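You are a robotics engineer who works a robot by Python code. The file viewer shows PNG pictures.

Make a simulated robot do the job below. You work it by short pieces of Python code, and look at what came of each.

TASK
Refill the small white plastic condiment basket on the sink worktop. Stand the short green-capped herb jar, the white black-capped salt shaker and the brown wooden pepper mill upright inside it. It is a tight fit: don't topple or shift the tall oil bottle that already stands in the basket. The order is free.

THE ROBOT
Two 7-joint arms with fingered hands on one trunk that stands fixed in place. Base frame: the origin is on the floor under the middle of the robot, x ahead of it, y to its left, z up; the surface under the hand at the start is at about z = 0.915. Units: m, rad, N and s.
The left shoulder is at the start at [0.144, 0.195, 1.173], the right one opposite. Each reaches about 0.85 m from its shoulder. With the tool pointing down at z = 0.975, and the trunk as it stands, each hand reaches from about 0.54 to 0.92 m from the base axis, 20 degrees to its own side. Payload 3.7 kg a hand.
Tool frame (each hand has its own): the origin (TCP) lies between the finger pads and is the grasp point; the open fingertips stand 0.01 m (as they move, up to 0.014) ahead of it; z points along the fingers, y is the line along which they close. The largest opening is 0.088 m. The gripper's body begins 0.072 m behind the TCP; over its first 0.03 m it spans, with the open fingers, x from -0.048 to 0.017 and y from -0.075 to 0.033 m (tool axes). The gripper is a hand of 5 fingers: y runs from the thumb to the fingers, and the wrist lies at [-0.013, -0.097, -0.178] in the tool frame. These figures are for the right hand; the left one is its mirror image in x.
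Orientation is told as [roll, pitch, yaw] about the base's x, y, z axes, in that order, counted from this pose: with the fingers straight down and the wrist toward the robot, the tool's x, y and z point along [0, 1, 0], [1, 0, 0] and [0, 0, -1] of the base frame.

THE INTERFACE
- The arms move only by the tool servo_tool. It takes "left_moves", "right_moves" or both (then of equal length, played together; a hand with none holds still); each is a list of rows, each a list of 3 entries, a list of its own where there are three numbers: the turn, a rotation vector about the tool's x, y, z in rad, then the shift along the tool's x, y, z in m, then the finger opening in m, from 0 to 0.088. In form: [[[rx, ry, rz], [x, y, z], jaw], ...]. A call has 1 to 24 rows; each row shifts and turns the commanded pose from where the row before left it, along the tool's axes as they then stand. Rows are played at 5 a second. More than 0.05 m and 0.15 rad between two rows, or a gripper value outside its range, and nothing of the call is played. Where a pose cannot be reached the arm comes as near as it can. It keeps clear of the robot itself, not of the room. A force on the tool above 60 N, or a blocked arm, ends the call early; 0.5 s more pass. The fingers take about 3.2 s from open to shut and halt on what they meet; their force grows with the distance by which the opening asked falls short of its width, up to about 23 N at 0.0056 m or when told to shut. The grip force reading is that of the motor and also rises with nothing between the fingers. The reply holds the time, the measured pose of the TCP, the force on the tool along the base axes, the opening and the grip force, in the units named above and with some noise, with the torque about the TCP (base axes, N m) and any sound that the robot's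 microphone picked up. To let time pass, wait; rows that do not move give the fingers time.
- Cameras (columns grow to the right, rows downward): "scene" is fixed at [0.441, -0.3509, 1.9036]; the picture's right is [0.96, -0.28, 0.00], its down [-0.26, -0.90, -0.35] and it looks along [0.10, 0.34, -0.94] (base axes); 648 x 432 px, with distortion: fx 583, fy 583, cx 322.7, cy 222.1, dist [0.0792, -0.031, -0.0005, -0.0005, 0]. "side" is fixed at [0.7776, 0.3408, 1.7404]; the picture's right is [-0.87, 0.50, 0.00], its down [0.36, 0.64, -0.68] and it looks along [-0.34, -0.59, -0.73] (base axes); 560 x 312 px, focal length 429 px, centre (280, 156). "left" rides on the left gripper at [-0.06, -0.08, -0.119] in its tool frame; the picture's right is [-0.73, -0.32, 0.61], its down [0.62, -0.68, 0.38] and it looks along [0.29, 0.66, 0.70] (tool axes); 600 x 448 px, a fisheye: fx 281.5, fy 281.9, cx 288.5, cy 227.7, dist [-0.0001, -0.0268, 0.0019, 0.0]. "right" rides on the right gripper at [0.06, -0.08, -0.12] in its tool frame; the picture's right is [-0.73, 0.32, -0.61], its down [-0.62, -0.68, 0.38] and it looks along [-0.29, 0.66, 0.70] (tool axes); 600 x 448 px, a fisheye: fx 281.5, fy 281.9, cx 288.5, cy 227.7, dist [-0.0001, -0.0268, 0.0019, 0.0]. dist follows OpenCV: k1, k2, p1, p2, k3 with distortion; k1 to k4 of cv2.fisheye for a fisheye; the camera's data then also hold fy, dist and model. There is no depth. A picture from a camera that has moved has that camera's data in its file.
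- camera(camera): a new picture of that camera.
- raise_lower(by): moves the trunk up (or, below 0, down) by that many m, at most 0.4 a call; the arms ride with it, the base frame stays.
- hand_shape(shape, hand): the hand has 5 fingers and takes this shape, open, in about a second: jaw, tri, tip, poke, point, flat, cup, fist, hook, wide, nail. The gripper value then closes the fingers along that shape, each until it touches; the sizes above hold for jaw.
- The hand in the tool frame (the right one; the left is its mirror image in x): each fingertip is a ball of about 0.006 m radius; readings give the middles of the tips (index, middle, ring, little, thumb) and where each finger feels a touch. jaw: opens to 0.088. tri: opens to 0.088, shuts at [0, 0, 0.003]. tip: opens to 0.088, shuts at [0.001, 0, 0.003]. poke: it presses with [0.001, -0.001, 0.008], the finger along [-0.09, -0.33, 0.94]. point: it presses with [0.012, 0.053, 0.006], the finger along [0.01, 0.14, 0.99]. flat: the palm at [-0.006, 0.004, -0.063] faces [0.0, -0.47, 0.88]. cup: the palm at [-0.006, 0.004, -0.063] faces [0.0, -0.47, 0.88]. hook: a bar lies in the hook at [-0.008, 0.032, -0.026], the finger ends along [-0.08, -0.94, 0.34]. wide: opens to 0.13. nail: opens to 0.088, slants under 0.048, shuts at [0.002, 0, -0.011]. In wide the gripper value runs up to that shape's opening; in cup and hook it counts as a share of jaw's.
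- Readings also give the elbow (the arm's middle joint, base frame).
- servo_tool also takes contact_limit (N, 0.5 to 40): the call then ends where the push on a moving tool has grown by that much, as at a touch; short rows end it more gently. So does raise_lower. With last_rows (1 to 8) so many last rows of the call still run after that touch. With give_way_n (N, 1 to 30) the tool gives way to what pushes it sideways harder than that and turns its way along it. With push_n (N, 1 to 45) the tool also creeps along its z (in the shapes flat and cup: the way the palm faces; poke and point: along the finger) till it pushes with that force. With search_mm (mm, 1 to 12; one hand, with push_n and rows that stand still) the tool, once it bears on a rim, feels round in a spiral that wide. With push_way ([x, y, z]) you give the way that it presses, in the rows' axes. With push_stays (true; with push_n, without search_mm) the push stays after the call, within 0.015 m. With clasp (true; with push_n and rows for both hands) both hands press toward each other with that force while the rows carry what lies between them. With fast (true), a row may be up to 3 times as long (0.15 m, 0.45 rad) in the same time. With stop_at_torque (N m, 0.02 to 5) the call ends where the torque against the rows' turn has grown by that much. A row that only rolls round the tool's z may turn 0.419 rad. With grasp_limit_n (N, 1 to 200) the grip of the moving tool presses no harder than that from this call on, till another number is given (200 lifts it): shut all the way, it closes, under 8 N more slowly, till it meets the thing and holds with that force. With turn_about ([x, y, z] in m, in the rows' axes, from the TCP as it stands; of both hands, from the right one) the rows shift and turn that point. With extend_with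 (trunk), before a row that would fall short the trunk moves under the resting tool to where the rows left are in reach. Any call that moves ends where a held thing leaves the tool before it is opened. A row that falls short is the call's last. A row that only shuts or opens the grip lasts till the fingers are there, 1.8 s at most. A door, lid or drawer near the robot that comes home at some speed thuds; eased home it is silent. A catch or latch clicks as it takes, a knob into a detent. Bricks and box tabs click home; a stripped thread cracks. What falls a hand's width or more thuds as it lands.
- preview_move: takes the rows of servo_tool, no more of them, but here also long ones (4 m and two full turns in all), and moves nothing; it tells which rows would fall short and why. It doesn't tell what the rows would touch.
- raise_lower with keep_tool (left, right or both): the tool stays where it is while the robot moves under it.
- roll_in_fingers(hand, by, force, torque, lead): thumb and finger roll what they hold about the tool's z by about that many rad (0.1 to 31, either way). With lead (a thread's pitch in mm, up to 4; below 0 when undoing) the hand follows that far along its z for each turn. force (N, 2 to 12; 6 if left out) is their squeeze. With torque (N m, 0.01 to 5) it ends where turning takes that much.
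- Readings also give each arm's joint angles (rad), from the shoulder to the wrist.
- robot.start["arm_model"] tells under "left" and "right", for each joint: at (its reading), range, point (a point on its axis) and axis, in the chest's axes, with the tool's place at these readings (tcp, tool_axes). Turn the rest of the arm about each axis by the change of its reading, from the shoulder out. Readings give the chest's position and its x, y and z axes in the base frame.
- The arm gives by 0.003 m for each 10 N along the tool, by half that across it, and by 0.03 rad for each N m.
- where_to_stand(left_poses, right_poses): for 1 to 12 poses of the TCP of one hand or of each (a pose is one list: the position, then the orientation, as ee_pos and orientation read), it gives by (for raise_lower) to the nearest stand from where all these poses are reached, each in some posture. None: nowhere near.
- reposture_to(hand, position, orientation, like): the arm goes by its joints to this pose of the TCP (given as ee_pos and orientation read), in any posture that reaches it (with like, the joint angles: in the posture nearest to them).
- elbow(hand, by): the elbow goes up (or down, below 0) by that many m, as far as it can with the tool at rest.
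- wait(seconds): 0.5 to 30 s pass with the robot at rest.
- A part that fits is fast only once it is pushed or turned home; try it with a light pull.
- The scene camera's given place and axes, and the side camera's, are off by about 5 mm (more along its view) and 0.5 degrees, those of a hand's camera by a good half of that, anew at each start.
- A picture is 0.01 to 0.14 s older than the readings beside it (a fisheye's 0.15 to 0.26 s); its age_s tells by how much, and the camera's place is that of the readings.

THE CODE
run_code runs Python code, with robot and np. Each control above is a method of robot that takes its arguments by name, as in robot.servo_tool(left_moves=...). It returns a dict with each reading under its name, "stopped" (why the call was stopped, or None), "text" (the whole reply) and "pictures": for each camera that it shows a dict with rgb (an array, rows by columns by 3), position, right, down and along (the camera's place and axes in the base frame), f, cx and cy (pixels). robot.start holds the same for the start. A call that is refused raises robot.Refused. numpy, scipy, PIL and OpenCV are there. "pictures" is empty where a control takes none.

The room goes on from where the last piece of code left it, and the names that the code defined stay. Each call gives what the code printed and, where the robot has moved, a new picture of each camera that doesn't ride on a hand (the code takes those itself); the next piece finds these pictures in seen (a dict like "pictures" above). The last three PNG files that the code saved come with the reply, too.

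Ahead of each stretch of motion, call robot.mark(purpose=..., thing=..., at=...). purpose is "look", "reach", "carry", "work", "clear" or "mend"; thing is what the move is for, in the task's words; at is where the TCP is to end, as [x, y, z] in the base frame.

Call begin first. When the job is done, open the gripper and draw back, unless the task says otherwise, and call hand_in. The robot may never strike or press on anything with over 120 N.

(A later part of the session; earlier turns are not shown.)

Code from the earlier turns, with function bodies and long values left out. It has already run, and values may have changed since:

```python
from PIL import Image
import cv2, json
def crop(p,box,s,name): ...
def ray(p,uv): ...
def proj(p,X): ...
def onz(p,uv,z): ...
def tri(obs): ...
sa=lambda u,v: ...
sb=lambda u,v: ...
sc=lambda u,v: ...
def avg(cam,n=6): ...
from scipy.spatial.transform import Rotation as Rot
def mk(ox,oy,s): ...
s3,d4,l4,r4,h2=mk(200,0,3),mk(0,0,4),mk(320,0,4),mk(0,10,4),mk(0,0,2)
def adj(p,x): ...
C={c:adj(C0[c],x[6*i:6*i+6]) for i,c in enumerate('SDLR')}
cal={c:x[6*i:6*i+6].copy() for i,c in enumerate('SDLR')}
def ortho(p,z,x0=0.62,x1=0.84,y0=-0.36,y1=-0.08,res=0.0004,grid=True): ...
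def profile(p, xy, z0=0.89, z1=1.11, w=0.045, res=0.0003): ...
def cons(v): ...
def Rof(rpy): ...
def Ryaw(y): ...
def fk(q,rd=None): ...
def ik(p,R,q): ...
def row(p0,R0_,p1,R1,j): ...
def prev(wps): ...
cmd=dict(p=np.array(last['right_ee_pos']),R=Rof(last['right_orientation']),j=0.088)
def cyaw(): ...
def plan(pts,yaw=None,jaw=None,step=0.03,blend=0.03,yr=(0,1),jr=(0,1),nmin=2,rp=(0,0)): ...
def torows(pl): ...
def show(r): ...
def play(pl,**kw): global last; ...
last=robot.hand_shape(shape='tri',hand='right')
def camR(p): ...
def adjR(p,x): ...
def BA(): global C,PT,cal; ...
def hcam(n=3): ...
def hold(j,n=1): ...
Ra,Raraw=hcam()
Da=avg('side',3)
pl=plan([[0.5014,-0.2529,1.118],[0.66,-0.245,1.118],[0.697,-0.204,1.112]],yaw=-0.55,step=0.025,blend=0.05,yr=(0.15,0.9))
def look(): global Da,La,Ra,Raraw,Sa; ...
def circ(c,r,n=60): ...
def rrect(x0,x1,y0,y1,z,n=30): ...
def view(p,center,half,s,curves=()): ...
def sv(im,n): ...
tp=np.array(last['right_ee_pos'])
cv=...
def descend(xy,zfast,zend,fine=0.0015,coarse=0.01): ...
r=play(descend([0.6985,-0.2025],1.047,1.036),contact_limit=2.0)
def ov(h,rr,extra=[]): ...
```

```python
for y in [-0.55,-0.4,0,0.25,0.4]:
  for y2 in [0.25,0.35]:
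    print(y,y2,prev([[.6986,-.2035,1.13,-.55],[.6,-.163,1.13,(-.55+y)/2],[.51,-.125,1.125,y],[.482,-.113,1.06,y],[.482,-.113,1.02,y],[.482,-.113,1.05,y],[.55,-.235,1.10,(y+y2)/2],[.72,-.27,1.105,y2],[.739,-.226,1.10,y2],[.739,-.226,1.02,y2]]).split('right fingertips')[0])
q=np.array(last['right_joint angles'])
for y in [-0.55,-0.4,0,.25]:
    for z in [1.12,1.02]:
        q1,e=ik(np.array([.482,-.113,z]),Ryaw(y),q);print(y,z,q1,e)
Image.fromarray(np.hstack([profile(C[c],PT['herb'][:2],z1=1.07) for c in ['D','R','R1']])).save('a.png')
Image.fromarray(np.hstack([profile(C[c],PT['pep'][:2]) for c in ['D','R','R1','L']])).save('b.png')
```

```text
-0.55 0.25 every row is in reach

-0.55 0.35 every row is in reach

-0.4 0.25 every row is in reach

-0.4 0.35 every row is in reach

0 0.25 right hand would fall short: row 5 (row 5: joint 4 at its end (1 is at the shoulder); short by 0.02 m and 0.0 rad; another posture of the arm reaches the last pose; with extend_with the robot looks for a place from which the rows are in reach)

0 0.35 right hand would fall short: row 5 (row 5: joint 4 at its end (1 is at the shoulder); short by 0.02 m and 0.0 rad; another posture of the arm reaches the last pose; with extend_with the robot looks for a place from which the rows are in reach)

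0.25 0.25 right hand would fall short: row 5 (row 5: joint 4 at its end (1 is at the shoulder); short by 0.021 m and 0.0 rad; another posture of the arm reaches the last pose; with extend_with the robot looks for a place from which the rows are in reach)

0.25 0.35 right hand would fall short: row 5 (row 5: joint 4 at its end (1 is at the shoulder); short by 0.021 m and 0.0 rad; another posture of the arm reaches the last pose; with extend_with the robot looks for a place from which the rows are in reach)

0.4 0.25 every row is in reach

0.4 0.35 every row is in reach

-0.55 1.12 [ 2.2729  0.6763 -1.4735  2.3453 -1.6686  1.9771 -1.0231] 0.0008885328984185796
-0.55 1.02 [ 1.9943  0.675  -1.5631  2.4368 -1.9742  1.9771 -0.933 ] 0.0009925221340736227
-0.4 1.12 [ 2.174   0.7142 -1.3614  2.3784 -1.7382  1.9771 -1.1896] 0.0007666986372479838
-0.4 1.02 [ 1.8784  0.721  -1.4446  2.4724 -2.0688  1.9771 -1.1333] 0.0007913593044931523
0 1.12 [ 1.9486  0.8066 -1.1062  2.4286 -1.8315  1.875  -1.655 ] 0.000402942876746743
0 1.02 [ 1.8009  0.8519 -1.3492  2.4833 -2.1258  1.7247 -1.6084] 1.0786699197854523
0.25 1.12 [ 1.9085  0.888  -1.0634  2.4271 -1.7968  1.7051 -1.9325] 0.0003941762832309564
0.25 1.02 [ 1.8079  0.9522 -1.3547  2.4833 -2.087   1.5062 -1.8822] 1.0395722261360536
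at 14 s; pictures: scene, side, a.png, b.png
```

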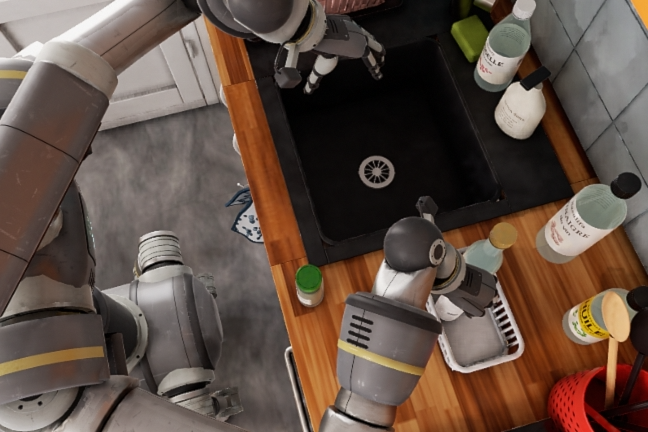

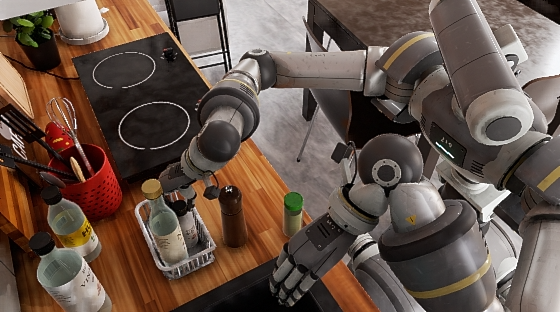

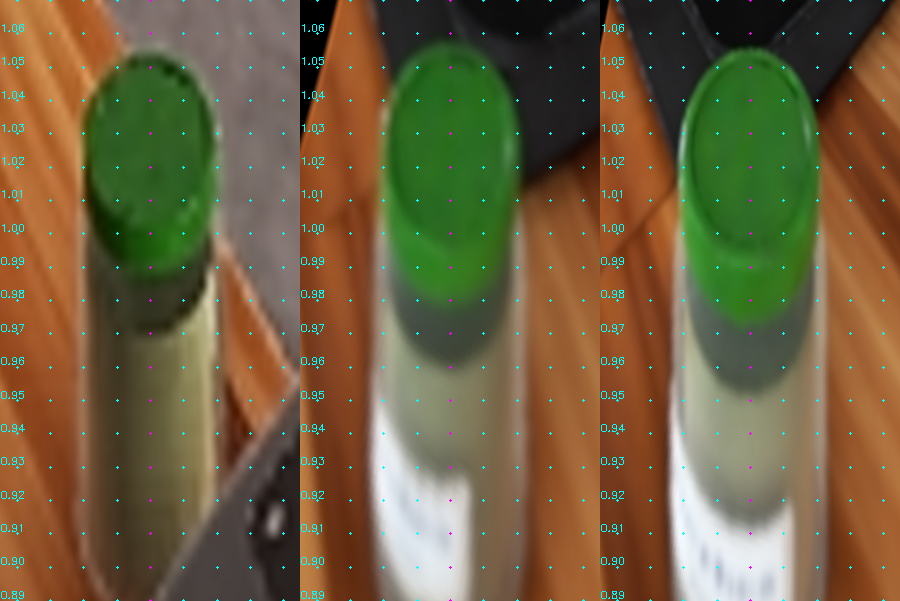

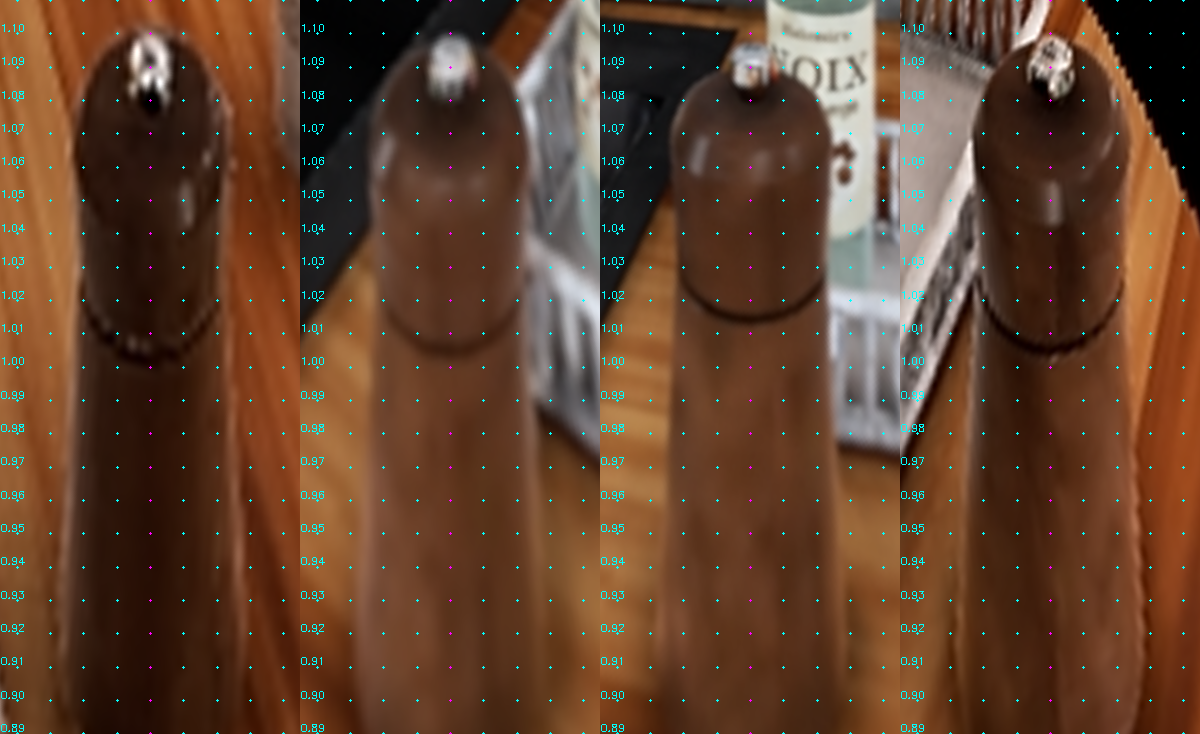

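```python
robot.mark(purpose='clear',thing='salt shaker',at=[0.6986,-0.2035,1.1])
r=play(hold(0.046,2))
if r['stopped'] is None and r['right_grip_width']>0.032:
    robot.mark(purpose='reach',thing='herb jar',at=[0.4825,-0.1127,1.024])
    pl=plan([[.6986,-.2035,1.132],[.4825,-.1127,1.132],[.4825,-.1127,1.055]],yaw=-0.5,jaw=0.066,step=0.035,blend=0.055,jr=(0.2,0.7),yr=(0.2,0.9))
    t=robot.preview_move(right_moves=torows(pl))['text'];print(t)
    if t.startswith('every'):
        r=play(pl+[pl[-1]])
        look()
        cv=[circ(PT['herb'],.02),circ([*PT['herb'][:2],.915],.022),circ(np.array(last['right_ee_pos'])*[1,1,0]+[0,0,1.029],.002)]
        sv(view(Ra,PT['herb'],120,4,cv),'a.png')
        cv=[circ([.6985,-.2025,1.0475],.0145),circ([.6985,-.2025,.919],.0225),rrect(.6665,.770,-.302,-.127,.9745),rrect(.674,.763,-.294,-.135,.919),circ([*PT['oil'][:2],.922],.0265),circ(PT['oil'],.016)]
        c=[.715,-.22,1.0];sv(np.hstack([view(Da,c,65,6,cv),view(La,c,78,5,cv)]),'b.png');sv(view(Sa,c,90,5,cv),'c.png')
```

```text
stopped None
time 16.2
right_ee_pos [0.6987, -0.2035, 1.0401]
right_orientation [-0.002, -0.003, -0.548]
right_ft_force [-0.4, 0.6, -0.3]
right_ft_torque [-0.03, -0.01, -0.04]
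right_grip_width 0.0452
right_finger_force 0.1
right_fingertips [[0.0072, 0.0294, 0.0043], [-0.0071, 0.0296, 0.004], [-0.0219, -0.0056, -0.0468], [-0.0298, -0.0075, -0.0535], [0.0, -0.0301, 0.002]]
right_joint angles [1.798, 0.721, -1.295, 1.705, -2.272, 1.714, -1.749]
right_elbow [0.4141, -0.3933, 1.1521]
left_mean force [0.03, -0.09, 0.06]
right_mean force [-0.06, -0.14, -0.21]
right joints allow a turn about the tool's z of [1.92, -1.047]
cmd [ 0.6986 -0.2035  1.0402] [-0.002 -0.001 -0.548]
every row is in reach
right fingertips at the last pose, as now bent (base frame): [[0.511, -0.119, 1.052], [0.504, -0.131, 1.052], [0.467, -0.127, 1.103], [0.461, -0.134, 1.109], [0.456, -0.097, 1.054]]
stopped None
time 19.7
right_ee_pos [0.4822, -0.1118, 1.0568]
right_orientation [-0.001, 0.003, -0.509]
right_ft_force [0.4, -0.6, -0.6]
right_ft_torque [-0.01, -0.02, 0.02]
right_grip_width 0.068
right_finger_force 0.0
right_fingertips [[0.0078, 0.0388, 0.004], [-0.0075, 0.0386, 0.0042], [-0.0219, -0.0056, -0.0468], [-0.0317, -0.0074, -0.052], [-0.001, -0.0401, 0.0031]]
right_joint angles [2.361, 0.67, -1.791, 2.428, -1.789, 1.74, -0.937]
right_elbow [0.3958, -0.3813, 1.2922]
right joints allow a turn about the tool's z of [4.538, -1.571]
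cmd [ 0.4825 -0.1127  1.055 ] [ 0.   0.  -0.5]
box (131, 167, 371, 407) 4
box (105, 150, 235, 280) 6
box (436, 23, 592, 179) 5
box (382, 215, 562, 395) 5
at 20 s; pictures: scene, side, a.png, b.png, c.png
```

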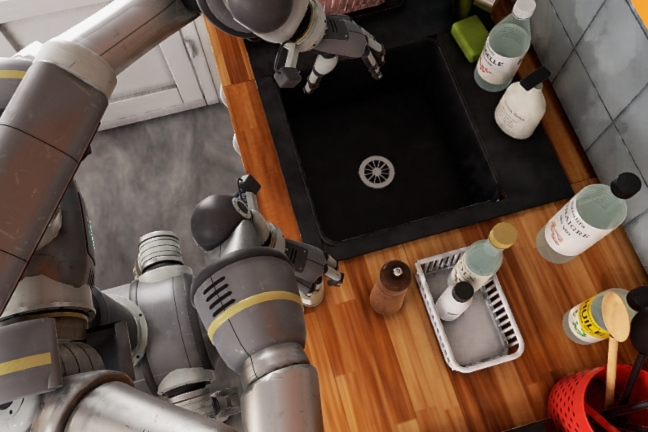

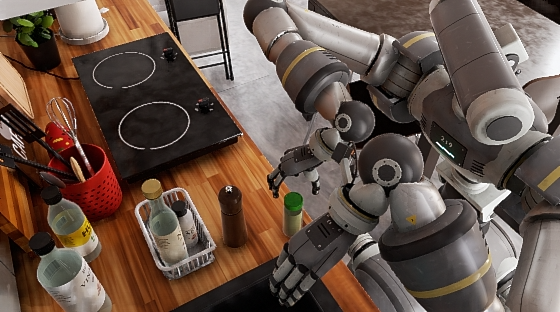

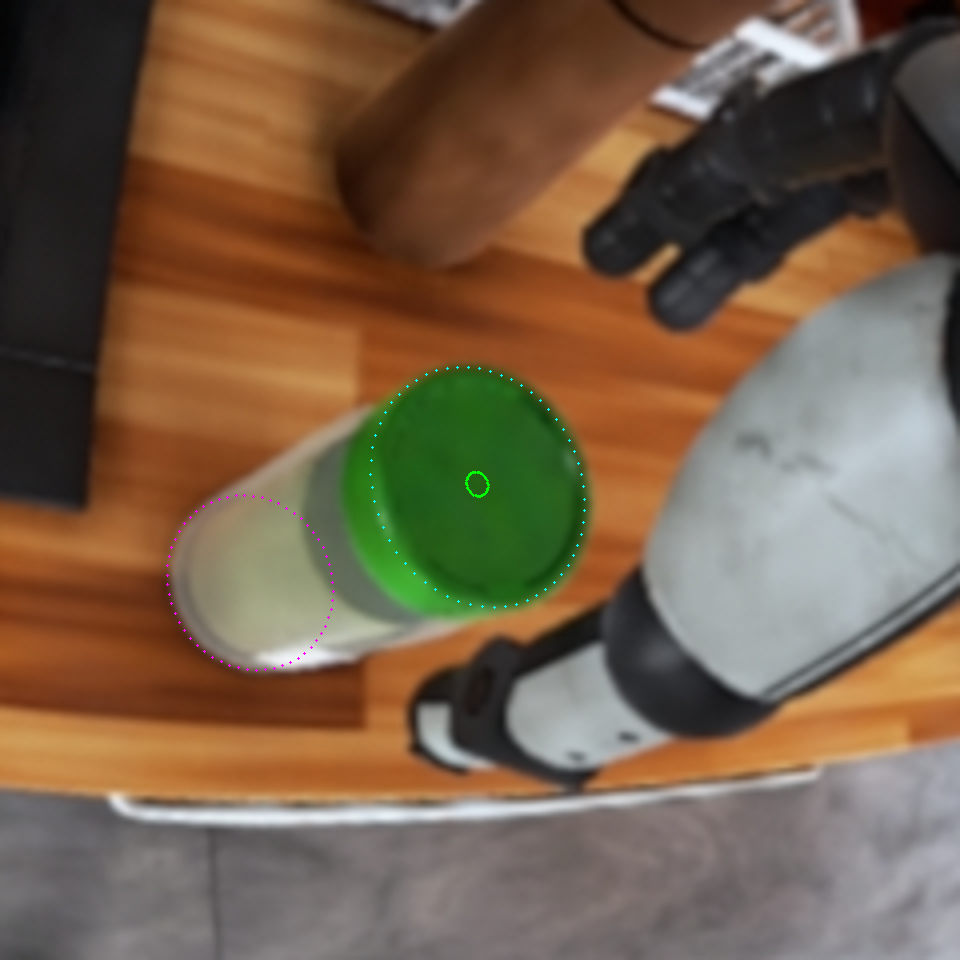

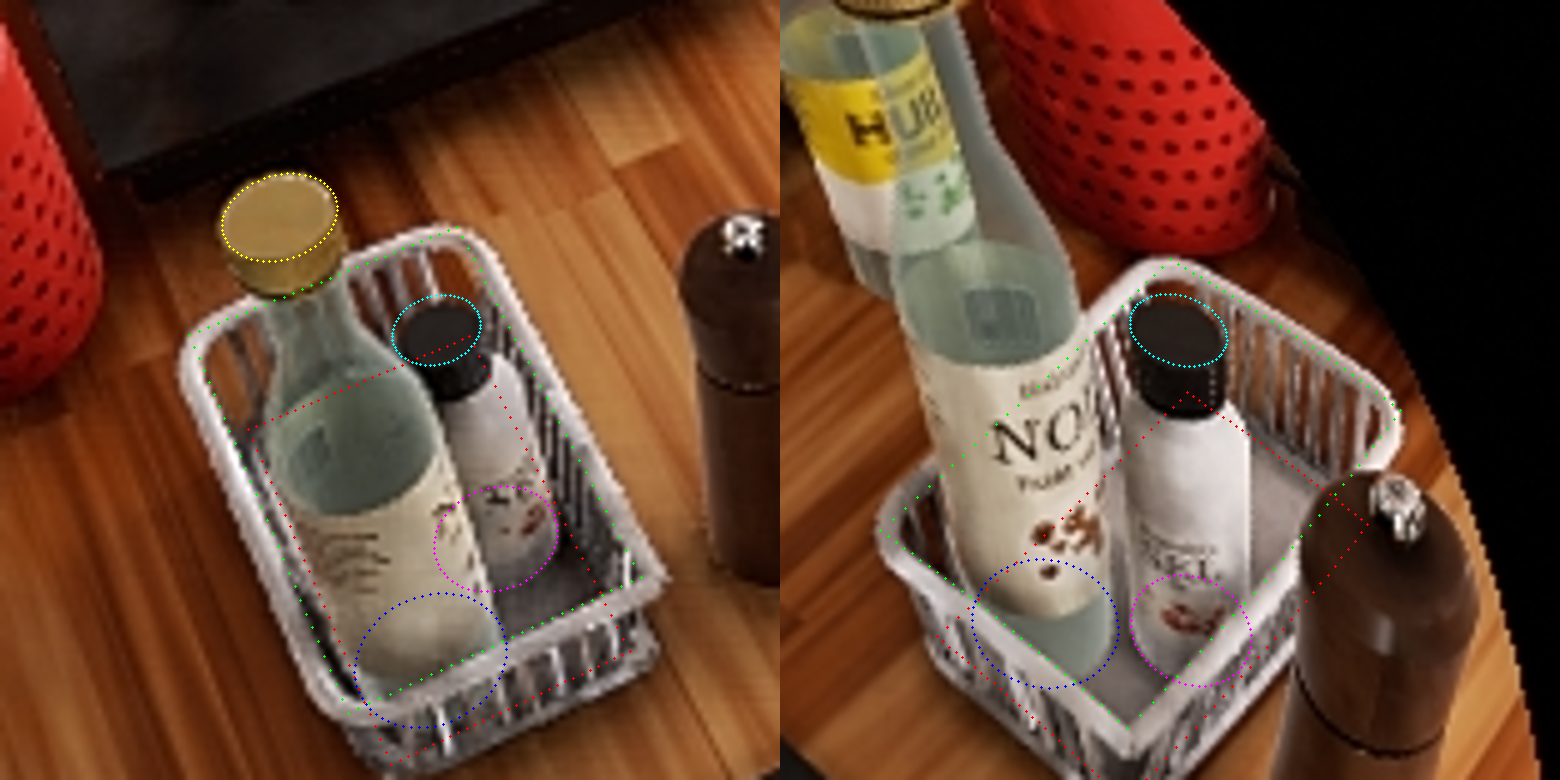

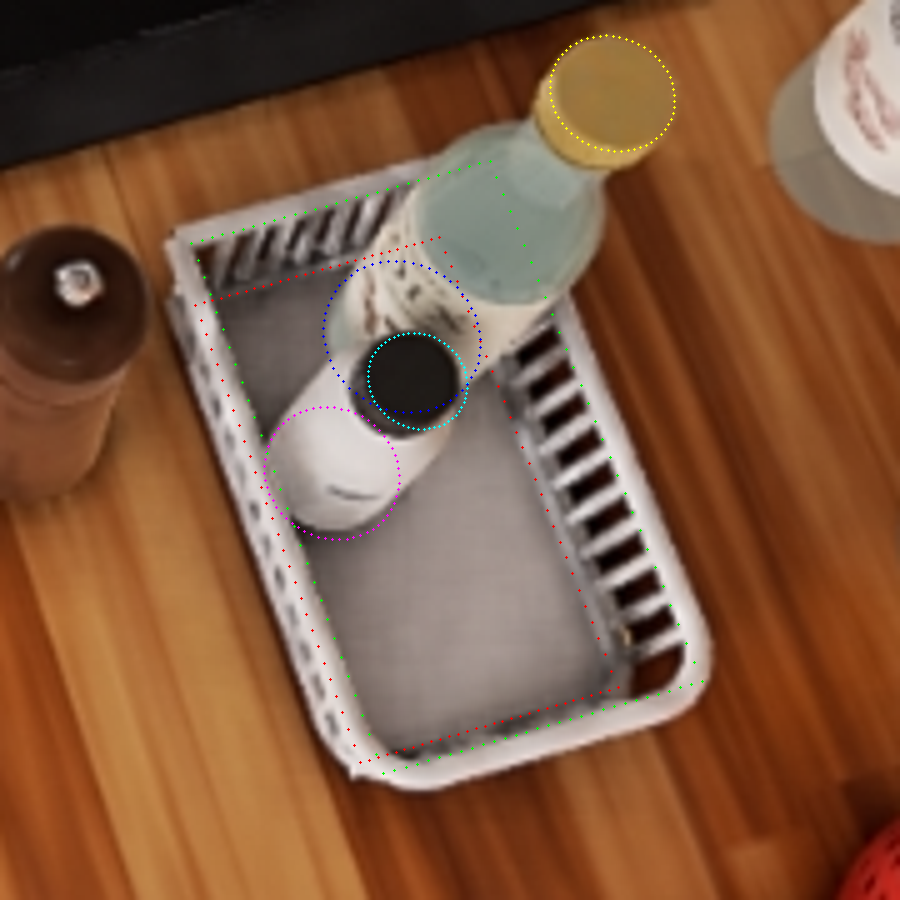

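```python
pl=plan([[.4825,-.1130,1.0235]],jaw=0.058,step=0.012)
pl+=[(pl[-1][0],pl[-1][1],0.0)]*2
t=robot.preview_move(right_moves=torows(pl))['text'];print(t)
if t.startswith('every'):
    r=play(pl,grasp_limit_n=12)
    look()
    cv=[circ(PT['herb'],.02),circ([*PT['herb'][:2],.915],.022),circ(np.array(last['right_ee_pos'])*[1,1,0]+[0,0,1.029],.002)]
    sv(view(Ra,PT['herb'],120,4,cv),'a.png');sv(view(Da,PT['herb'],50,8,cv),'b.png')
    for y in [0.25,0.32,0.4]:
        pl=plan([[.4825,-.113,1.075],[.535,-.235,1.104],[.66,-.278,1.104],[.735,-.272,1.104],[.738,-.227,1.099]],yaw=y,step=0.028,blend=[.03,.06,.04,.03],yr=(0.08,0.75))
        print(len(pl),robot.preview_move(right_moves=torows(pl)[:23]+[[[0,0,0],[0,0,0.075],0]])['text'])
```

```text
every row is in reach
right fingertips at the last pose, as now bent (base frame): [[0.519, -0.123, 1.021], [0.513, -0.136, 1.021], [0.466, -0.127, 1.072], [0.461, -0.135, 1.077], [0.446, -0.093, 1.022]]
stopped None
time 22.7
right_ee_pos [0.4806, -0.1118, 1.0254]
right_orientation [0.0, 0.002, -0.508]
right_ft_force [0.4, -0.6, -0.1]
right_ft_torque [0.02, 0.0, -0.01]
right_grip_width 0.0354
right_finger_force 11.8
right_fingertips [[0.0074, 0.0231, 0.0035], [-0.0073, 0.0219, 0.0036], [-0.0211, -0.0054, -0.0515], [-0.0303, -0.0067, -0.0563], [-0.0002, -0.027, 0.0025]]
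right_joint angles [2.309, 0.654, -1.859, 2.449, -1.881, 1.717, -0.881]
right_elbow [0.4039, -0.3774, 1.2772]
left_mean force [0.17, 0.38, -0.08]
right_mean force [0.44, -0.32, 0.16]
right_touch [[0.0075, 0.0182, 0.003], [-0.0059, 0.0186, 0.0046], None, None, [0.0011, -0.0232, 0.0021]]
right joints allow a turn about the tool's z of [4.538, -0.349]
cmd [ 0.4825 -0.113   1.0235] [ 0.   0.  -0.5]
box (158, 153, 398, 393) 4
box (243, 148, 343, 248) 8
21 every row is in reach
right fingertips at the last pose, as now bent (base frame): [[0.758, -0.214, 1.022], [0.76, -0.227, 1.022], [0.736, -0.248, 1.076], [0.738, -0.257, 1.081], [0.711, -0.233, 1.023]]
21 every row is in reach
right fingertips at the last pose, as now bent (base frame): [[0.757, -0.212, 1.022], [0.76, -0.226, 1.022], [0.738, -0.248, 1.076], [0.74, -0.257, 1.081], [0.711, -0.234, 1.023]]
21 every row is in reach
right fingertips at the last pose, as now bent (base frame): [[0.756, -0.211, 1.022], [0.76, -0.224, 1.022], [0.74, -0.248, 1.076], [0.742, -0.257, 1.081], [0.712, -0.237, 1.023]]
at 23 s; pictures: scene, side, a.png, b.png
```

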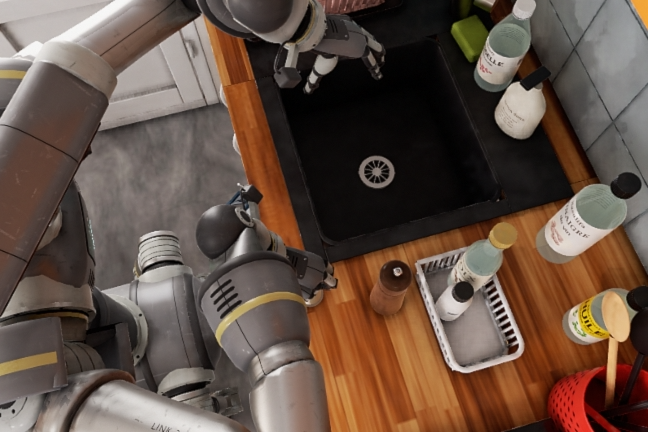

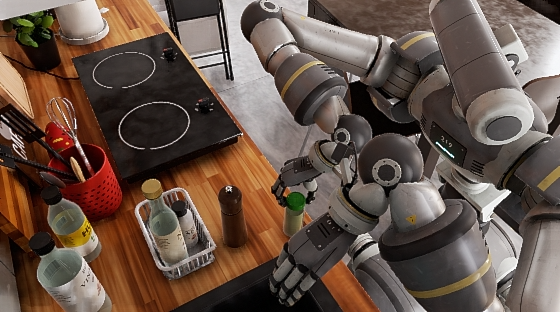

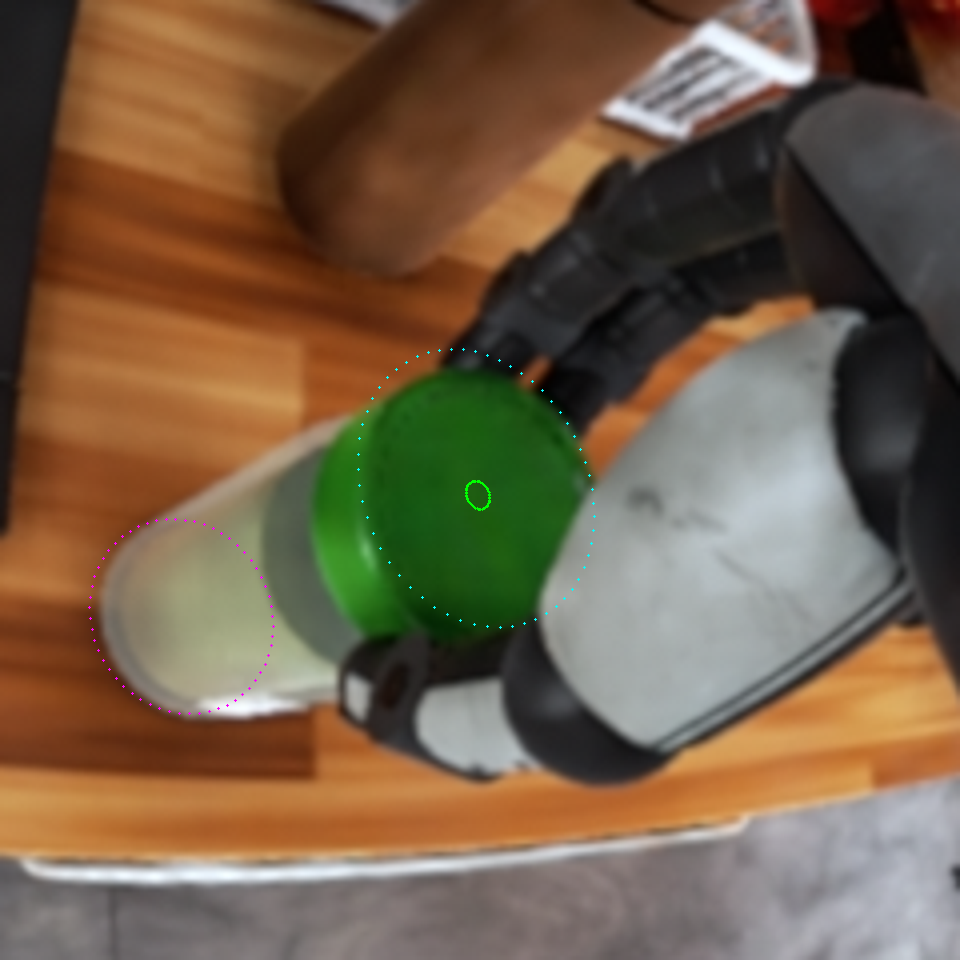

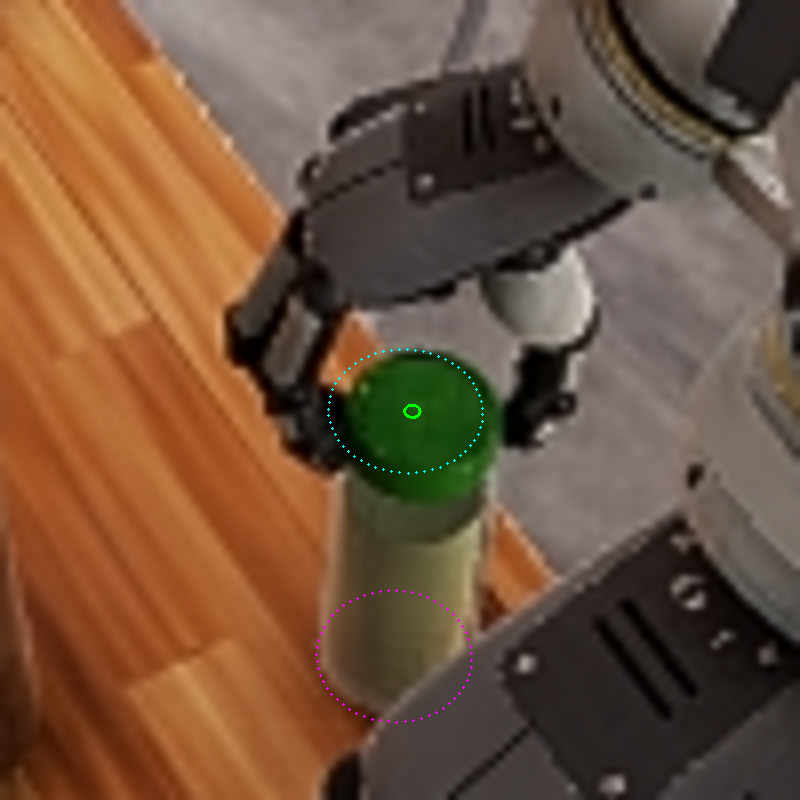

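```python
print('spoon',tri([(C['S'],s3(1247,950)),(C['R'],h2(627,180)),(C['R1'],h2(830,174))]))
print('huile cap',tri([(C['S'],s3(1325,890)),(C['D'],d4(200,772)),(C['R1'],h2(795,153))]))
Image.fromarray(np.hstack([ortho(C[c],1.06,x0=.68,x1=.98,y0=-.52,y1=-.18,res=.0007) for c in 'SDR'])).save('a.png')
def cyl(top,bot,r,rt): return [circ(top,rt),circ(bot,r)]
cv=cyl([.4783,-.1118,1.0295],[.4815,-.1135,.917],.022,.02)
sv(np.hstack([view(Ra,PT['herb']-[0,0,.03],100,4,cv),view(Da,PT['herb'],50,8,cv)]),'b.png')
```

```text
spoon (array([ 0.8412, -0.3011,  1.1418]), [array([ 0.6, -0.1]), array([-0.9,  0.4]), array([ 0.8, -0.2])])
huile cap (array([ 0.8981, -0.2837,  1.1213]), [array([ 1.6, -1. ]), array([ 1. , -0.2]), array([-0.1,  0.6])])
box (151, 185, 351, 385) 4
box (243, 148, 343, 248) 8
at 23 s; pictures: a.png, b.png
```

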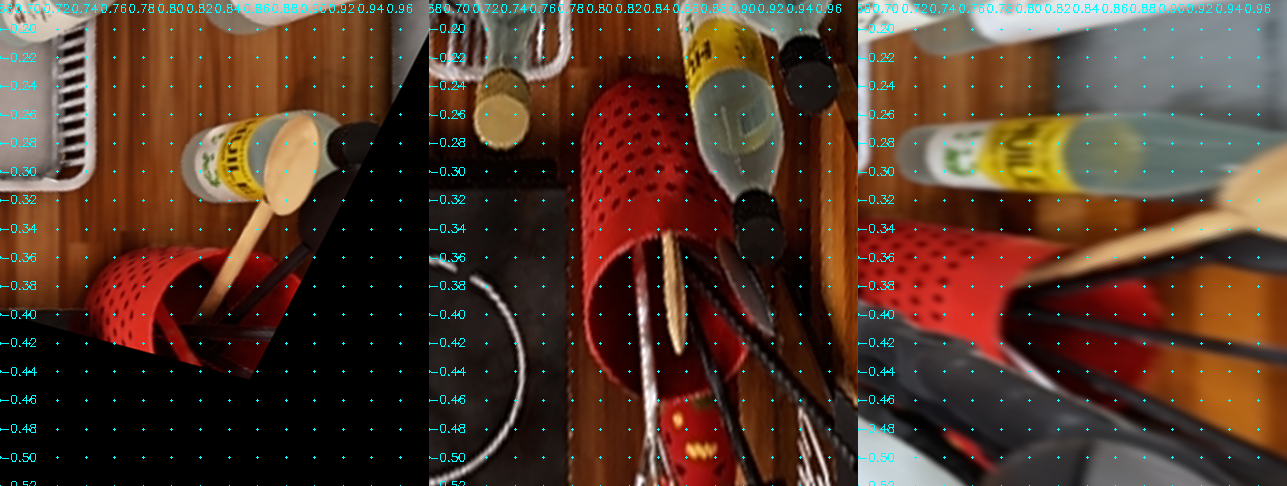

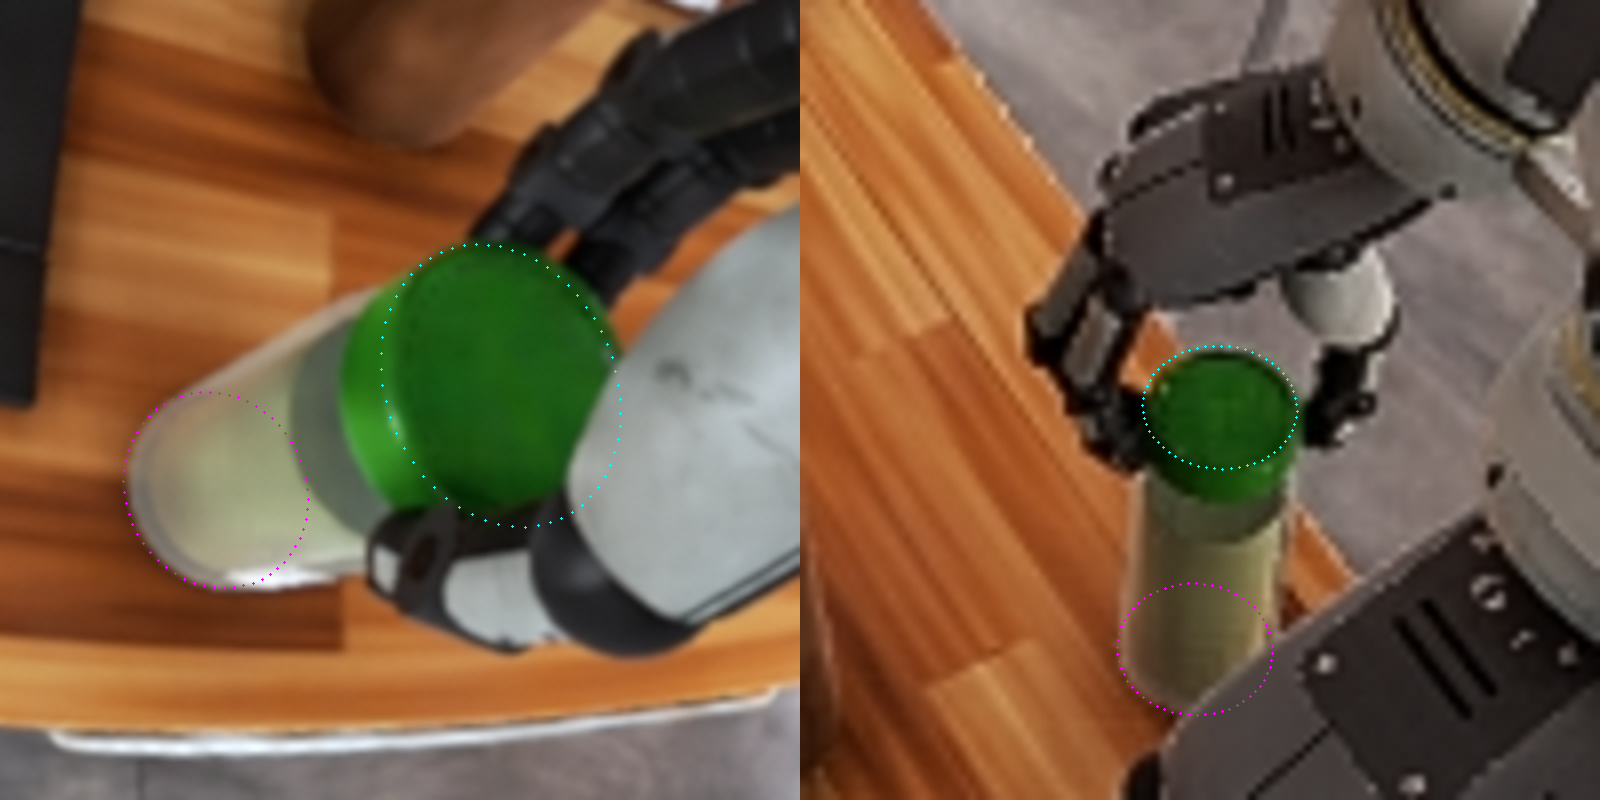

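```python
robot.mark(purpose='carry',thing='herb jar',at=[0.739,-0.224,1.028])
pl=plan([[.4825,-.113,1.075],[.535,-.235,1.104],[.66,-.275,1.104],[.733,-.270,1.104],[.739,-.236,1.101]],yaw=0.3,step=0.028,blend=[.03,.06,.04,.03],yr=(0.08,0.75))
t=robot.preview_move(right_moves=torows(pl))['text'];print(len(pl),t)
if t.startswith('every'):
    r=play((pl+[pl[-1]]*2)[:24])
    look()
    def ov2(top,bot,rt,rb,extra=[]):
        tp=np.array(last['right_ee_pos']);Rr=Rof(last['right_orientation'])
        T,B=tp+Rr@np.array(top),tp+Rr@np.array(bot);print('top',T,'bot',B)
        cv=[circ(B,rb),circ(T,rt),rrect(.6665,.770,-.302,-.127,.9745),rrect(.674,.763,-.294,-.135,.919),circ([.6975,-.2015,1.0475],.0145),circ(PT['oil'],.016)]+extra
        c=[.72,-.23,1.01]
        sv(view(Ra,c,140,4,cv),'a.png');sv(np.hstack([view(Da,c,65,6,cv),view(La,c,78,5,cv)]),'b.png');sv(view(Sa,c,90,5,cv),'c.png')
    ov2([0,-.002,-.004],[-.001,.0015,.109],.02,.022)
```

```text
20 every row is in reach
right fingertips at the last pose, as now bent (base frame): [[0.758, -0.222, 1.099], [0.761, -0.235, 1.099], [0.739, -0.257, 1.153], [0.74, -0.266, 1.158], [0.712, -0.243, 1.1]]
stopped None
time 27.2
right_ee_pos [0.7377, -0.2351, 1.1021]
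right_orientation [0.001, -0.002, 0.294]
right_ft_force [1.3, -0.1, -1.7]
right_ft_torque [0.0, -0.01, 0.02]
right_grip_width 0.0346
right_finger_force 11.4
right_fingertips [[0.0079, 0.0229, 0.0029], [-0.0073, 0.0219, 0.0036], [-0.021, -0.0043, -0.0553], [-0.0314, -0.0039, -0.0589], [0.0003, -0.0259, 0.0012]]
right_joint angles [2.229, 0.834, -1.758, 1.438, -1.564, 1.044, -2.798]
right_elbow [0.3784, -0.4216, 1.2475]
left_mean force [0.35, -0.2, -0.1]
right_mean force [0.08, 0.59, -1.82]
right_touch [[0.0064, 0.0201, 0.0029], [-0.0058, 0.0184, 0.0045], None, None, [0.0005, -0.0238, 0.0021]]
right joints allow a turn about the tool's z of [2.269, 0.0]
cmd [ 0.739 -0.236  1.101] [0.  0.  0.3]
top [ 0.7358 -0.2357  1.1061] bot [ 0.7396 -0.2355  0.9931]
box (53, 174, 333, 454) 4
box (100, 145, 230, 275) 6
box (436, 13, 592, 169) 5
box (389, 219, 569, 399) 5
at 27 s; pictures: scene, side, a.png, b.png, c.png
```

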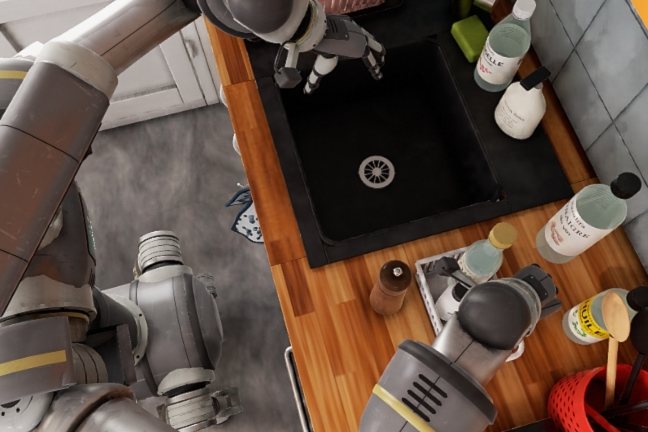

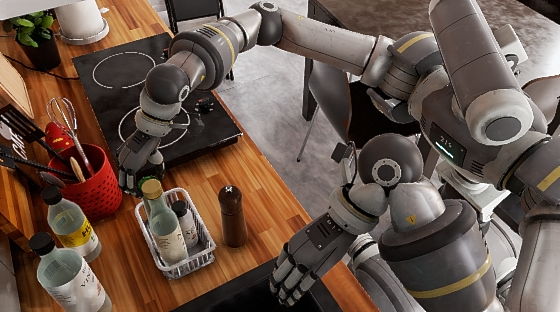

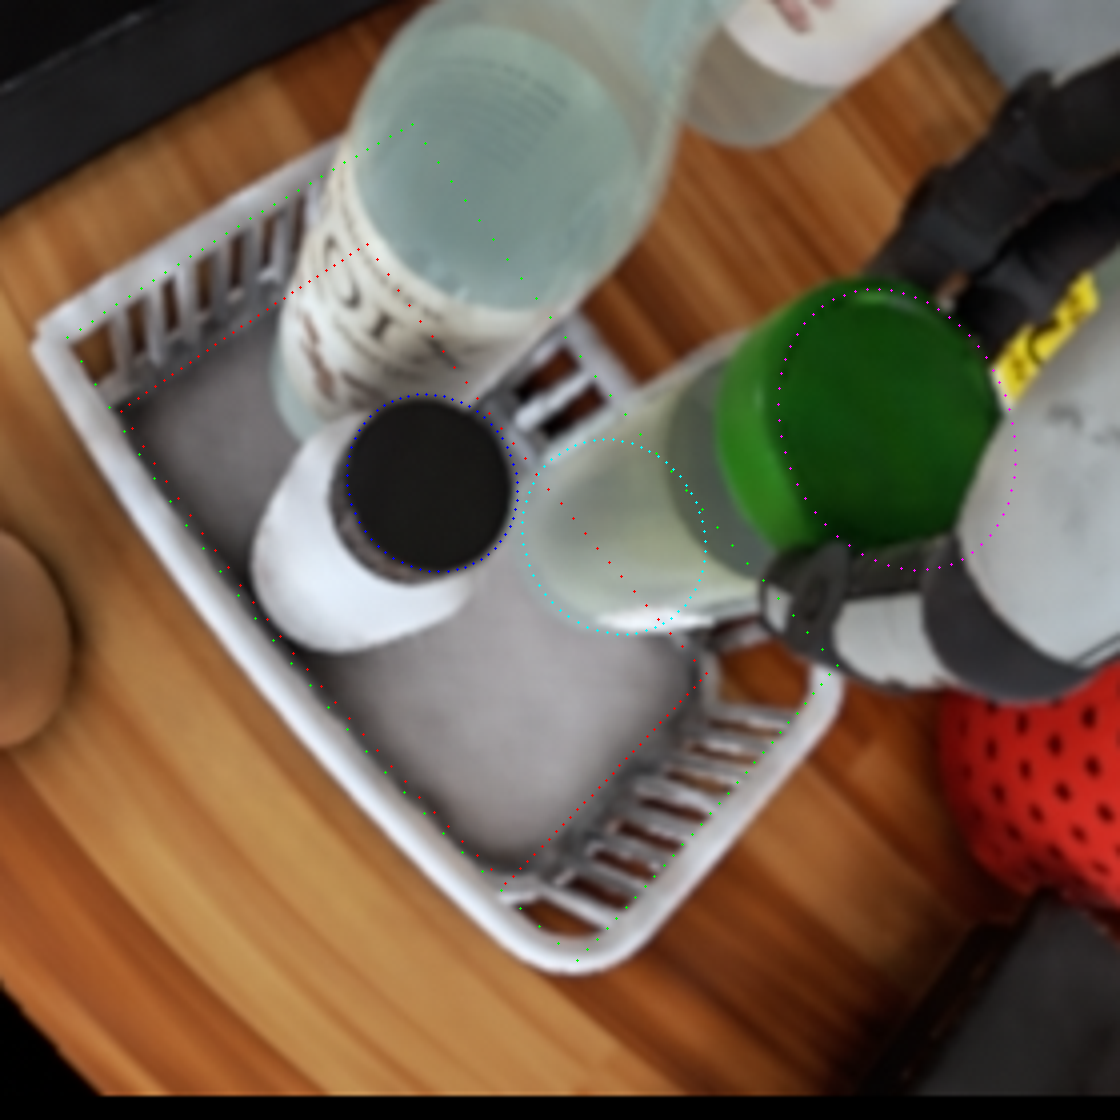

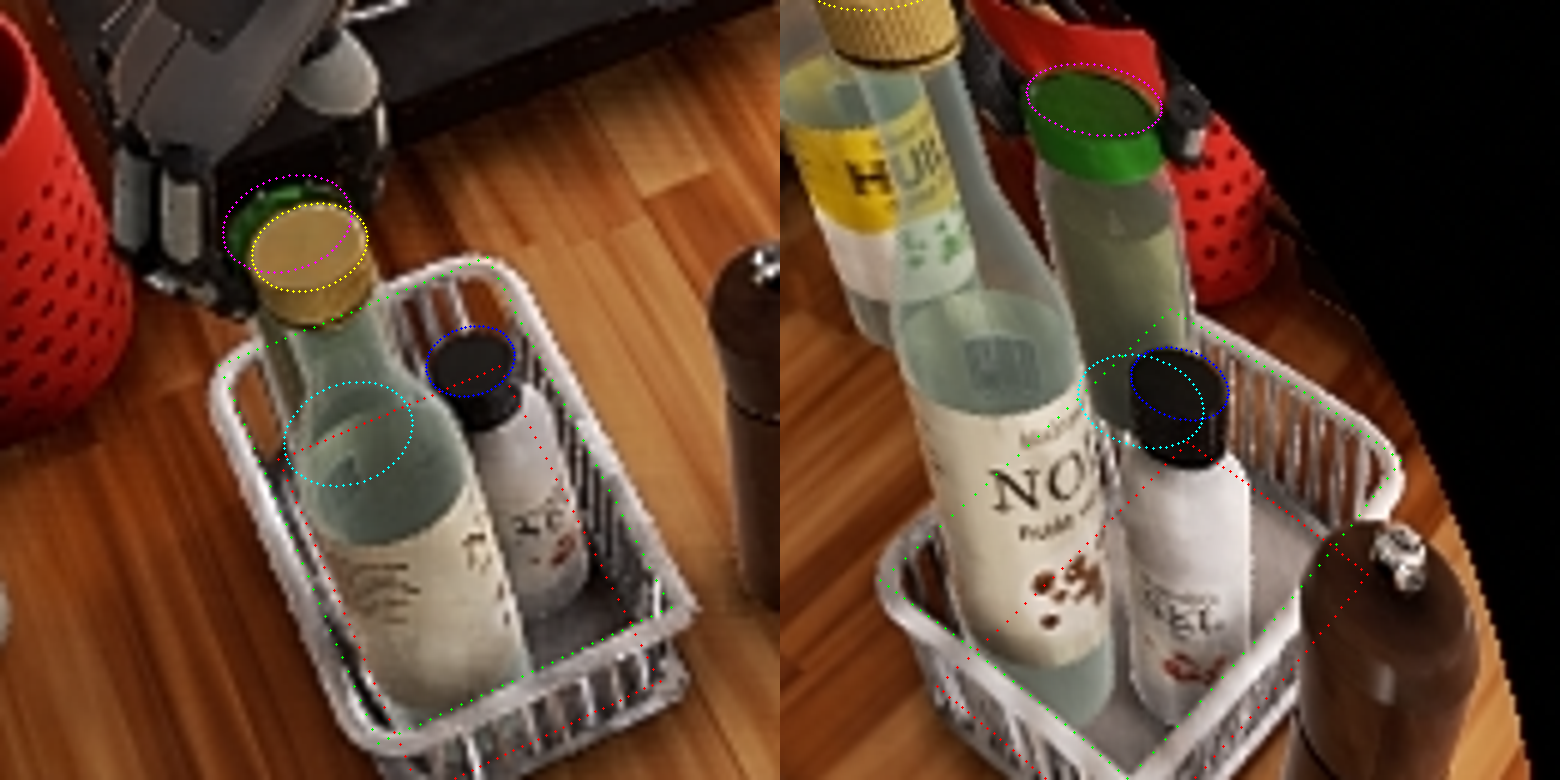

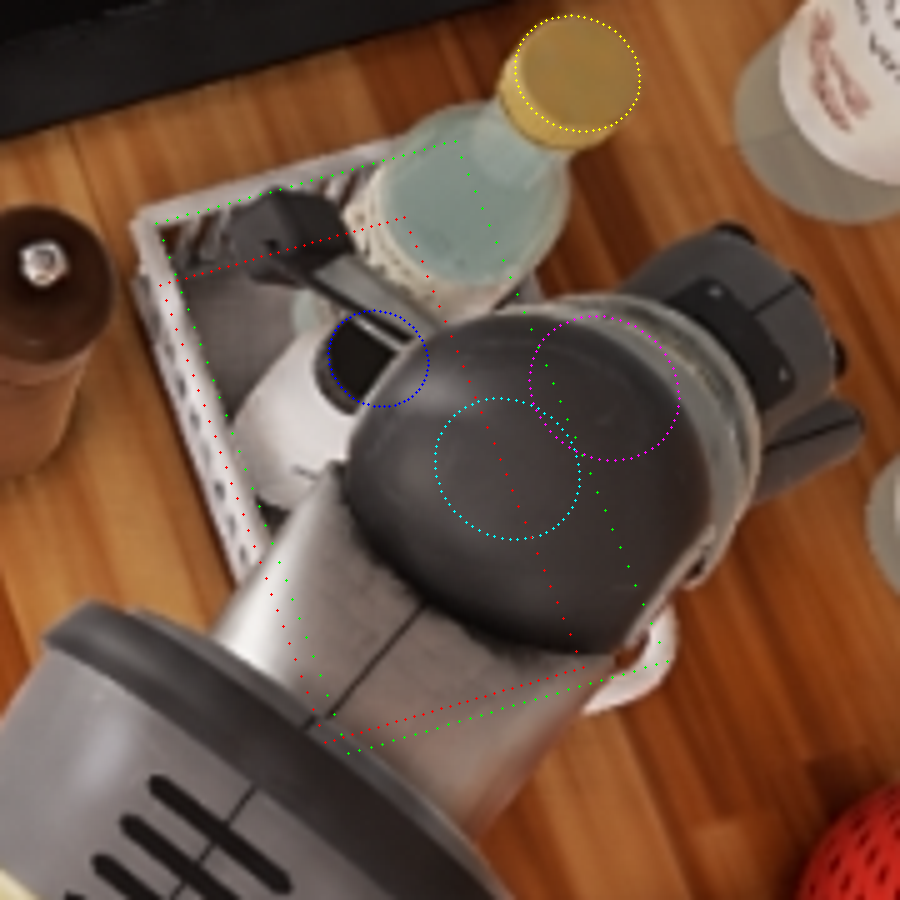

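```python
p0,Rs=cmd['p'].copy(),cmd['R'].copy()
tgt=np.array([0.7405,-0.2232])
pl=[]
for f,z in [(.3,1.098),(.7,1.092),(.95,1.084),(1,1.075),(1,1.066),(1,1.057),(1,1.05),(1,1.046)]:
    pl.append((np.r_[p0[:2]+(tgt-p0[:2])*f,z],Rs@Rot.from_rotvec([0.027*f,0,0]).as_matrix(),0.0))
t=robot.preview_move(right_moves=torows(pl)+[[[0,0,0],[0,0,.02],0]])['text'];print(t)
if t.startswith('every'):
    r=play(pl,contact_limit=2.0)
    look();ov2([0,-.001,-.0025],[-.001,.002,.1105],.02,.022)
```

```text
every row is in reach
right fingertips at the last pose, as now bent (base frame): [[0.759, -0.208, 1.023], [0.762, -0.223, 1.023], [0.743, -0.243, 1.082], [0.746, -0.253, 1.086], [0.714, -0.23, 1.026]]
stopped None
time 30.1
right_ee_pos [0.7409, -0.2219, 1.0471]
right_orientation [0.002, 0.027, 0.297]
right_ft_force [-0.1, 0.3, -1.4]
right_ft_torque [0.03, 0.0, -0.01]
right_grip_width 0.0346
right_finger_force 11.4
right_fingertips [[0.0079, 0.0229, 0.0029], [-0.0073, 0.0219, 0.0036], [-0.021, -0.0043, -0.0553], [-0.0314, -0.0039, -0.0589], [0.0003, -0.0259, 0.0012]]
right_joint angles [2.142, 0.813, -1.784, 1.457, -1.628, 0.976, -2.742]
right_elbow [0.39, -0.4169, 1.2262]
right_touch [[0.0062, 0.0196, 0.0033], [-0.006, 0.0181, 0.0038], None, None, [0.0013, -0.0229, 0.0013]]
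right joints allow a turn about the tool's z of [2.269, 0.0]
cmd [ 0.7405 -0.2232  1.046 ] [0.    0.027 0.3  ]
top [ 0.74   -0.2222  1.0496] bot [ 0.7402 -0.2229  0.9366]
box (93, 180, 373, 460) 4
box (100, 145, 230, 275) 6
box (436, 13, 592, 169) 5
box (389, 219, 569, 399) 5
at 30 s; pictures: scene, side, a.png, b.png, c.png
```

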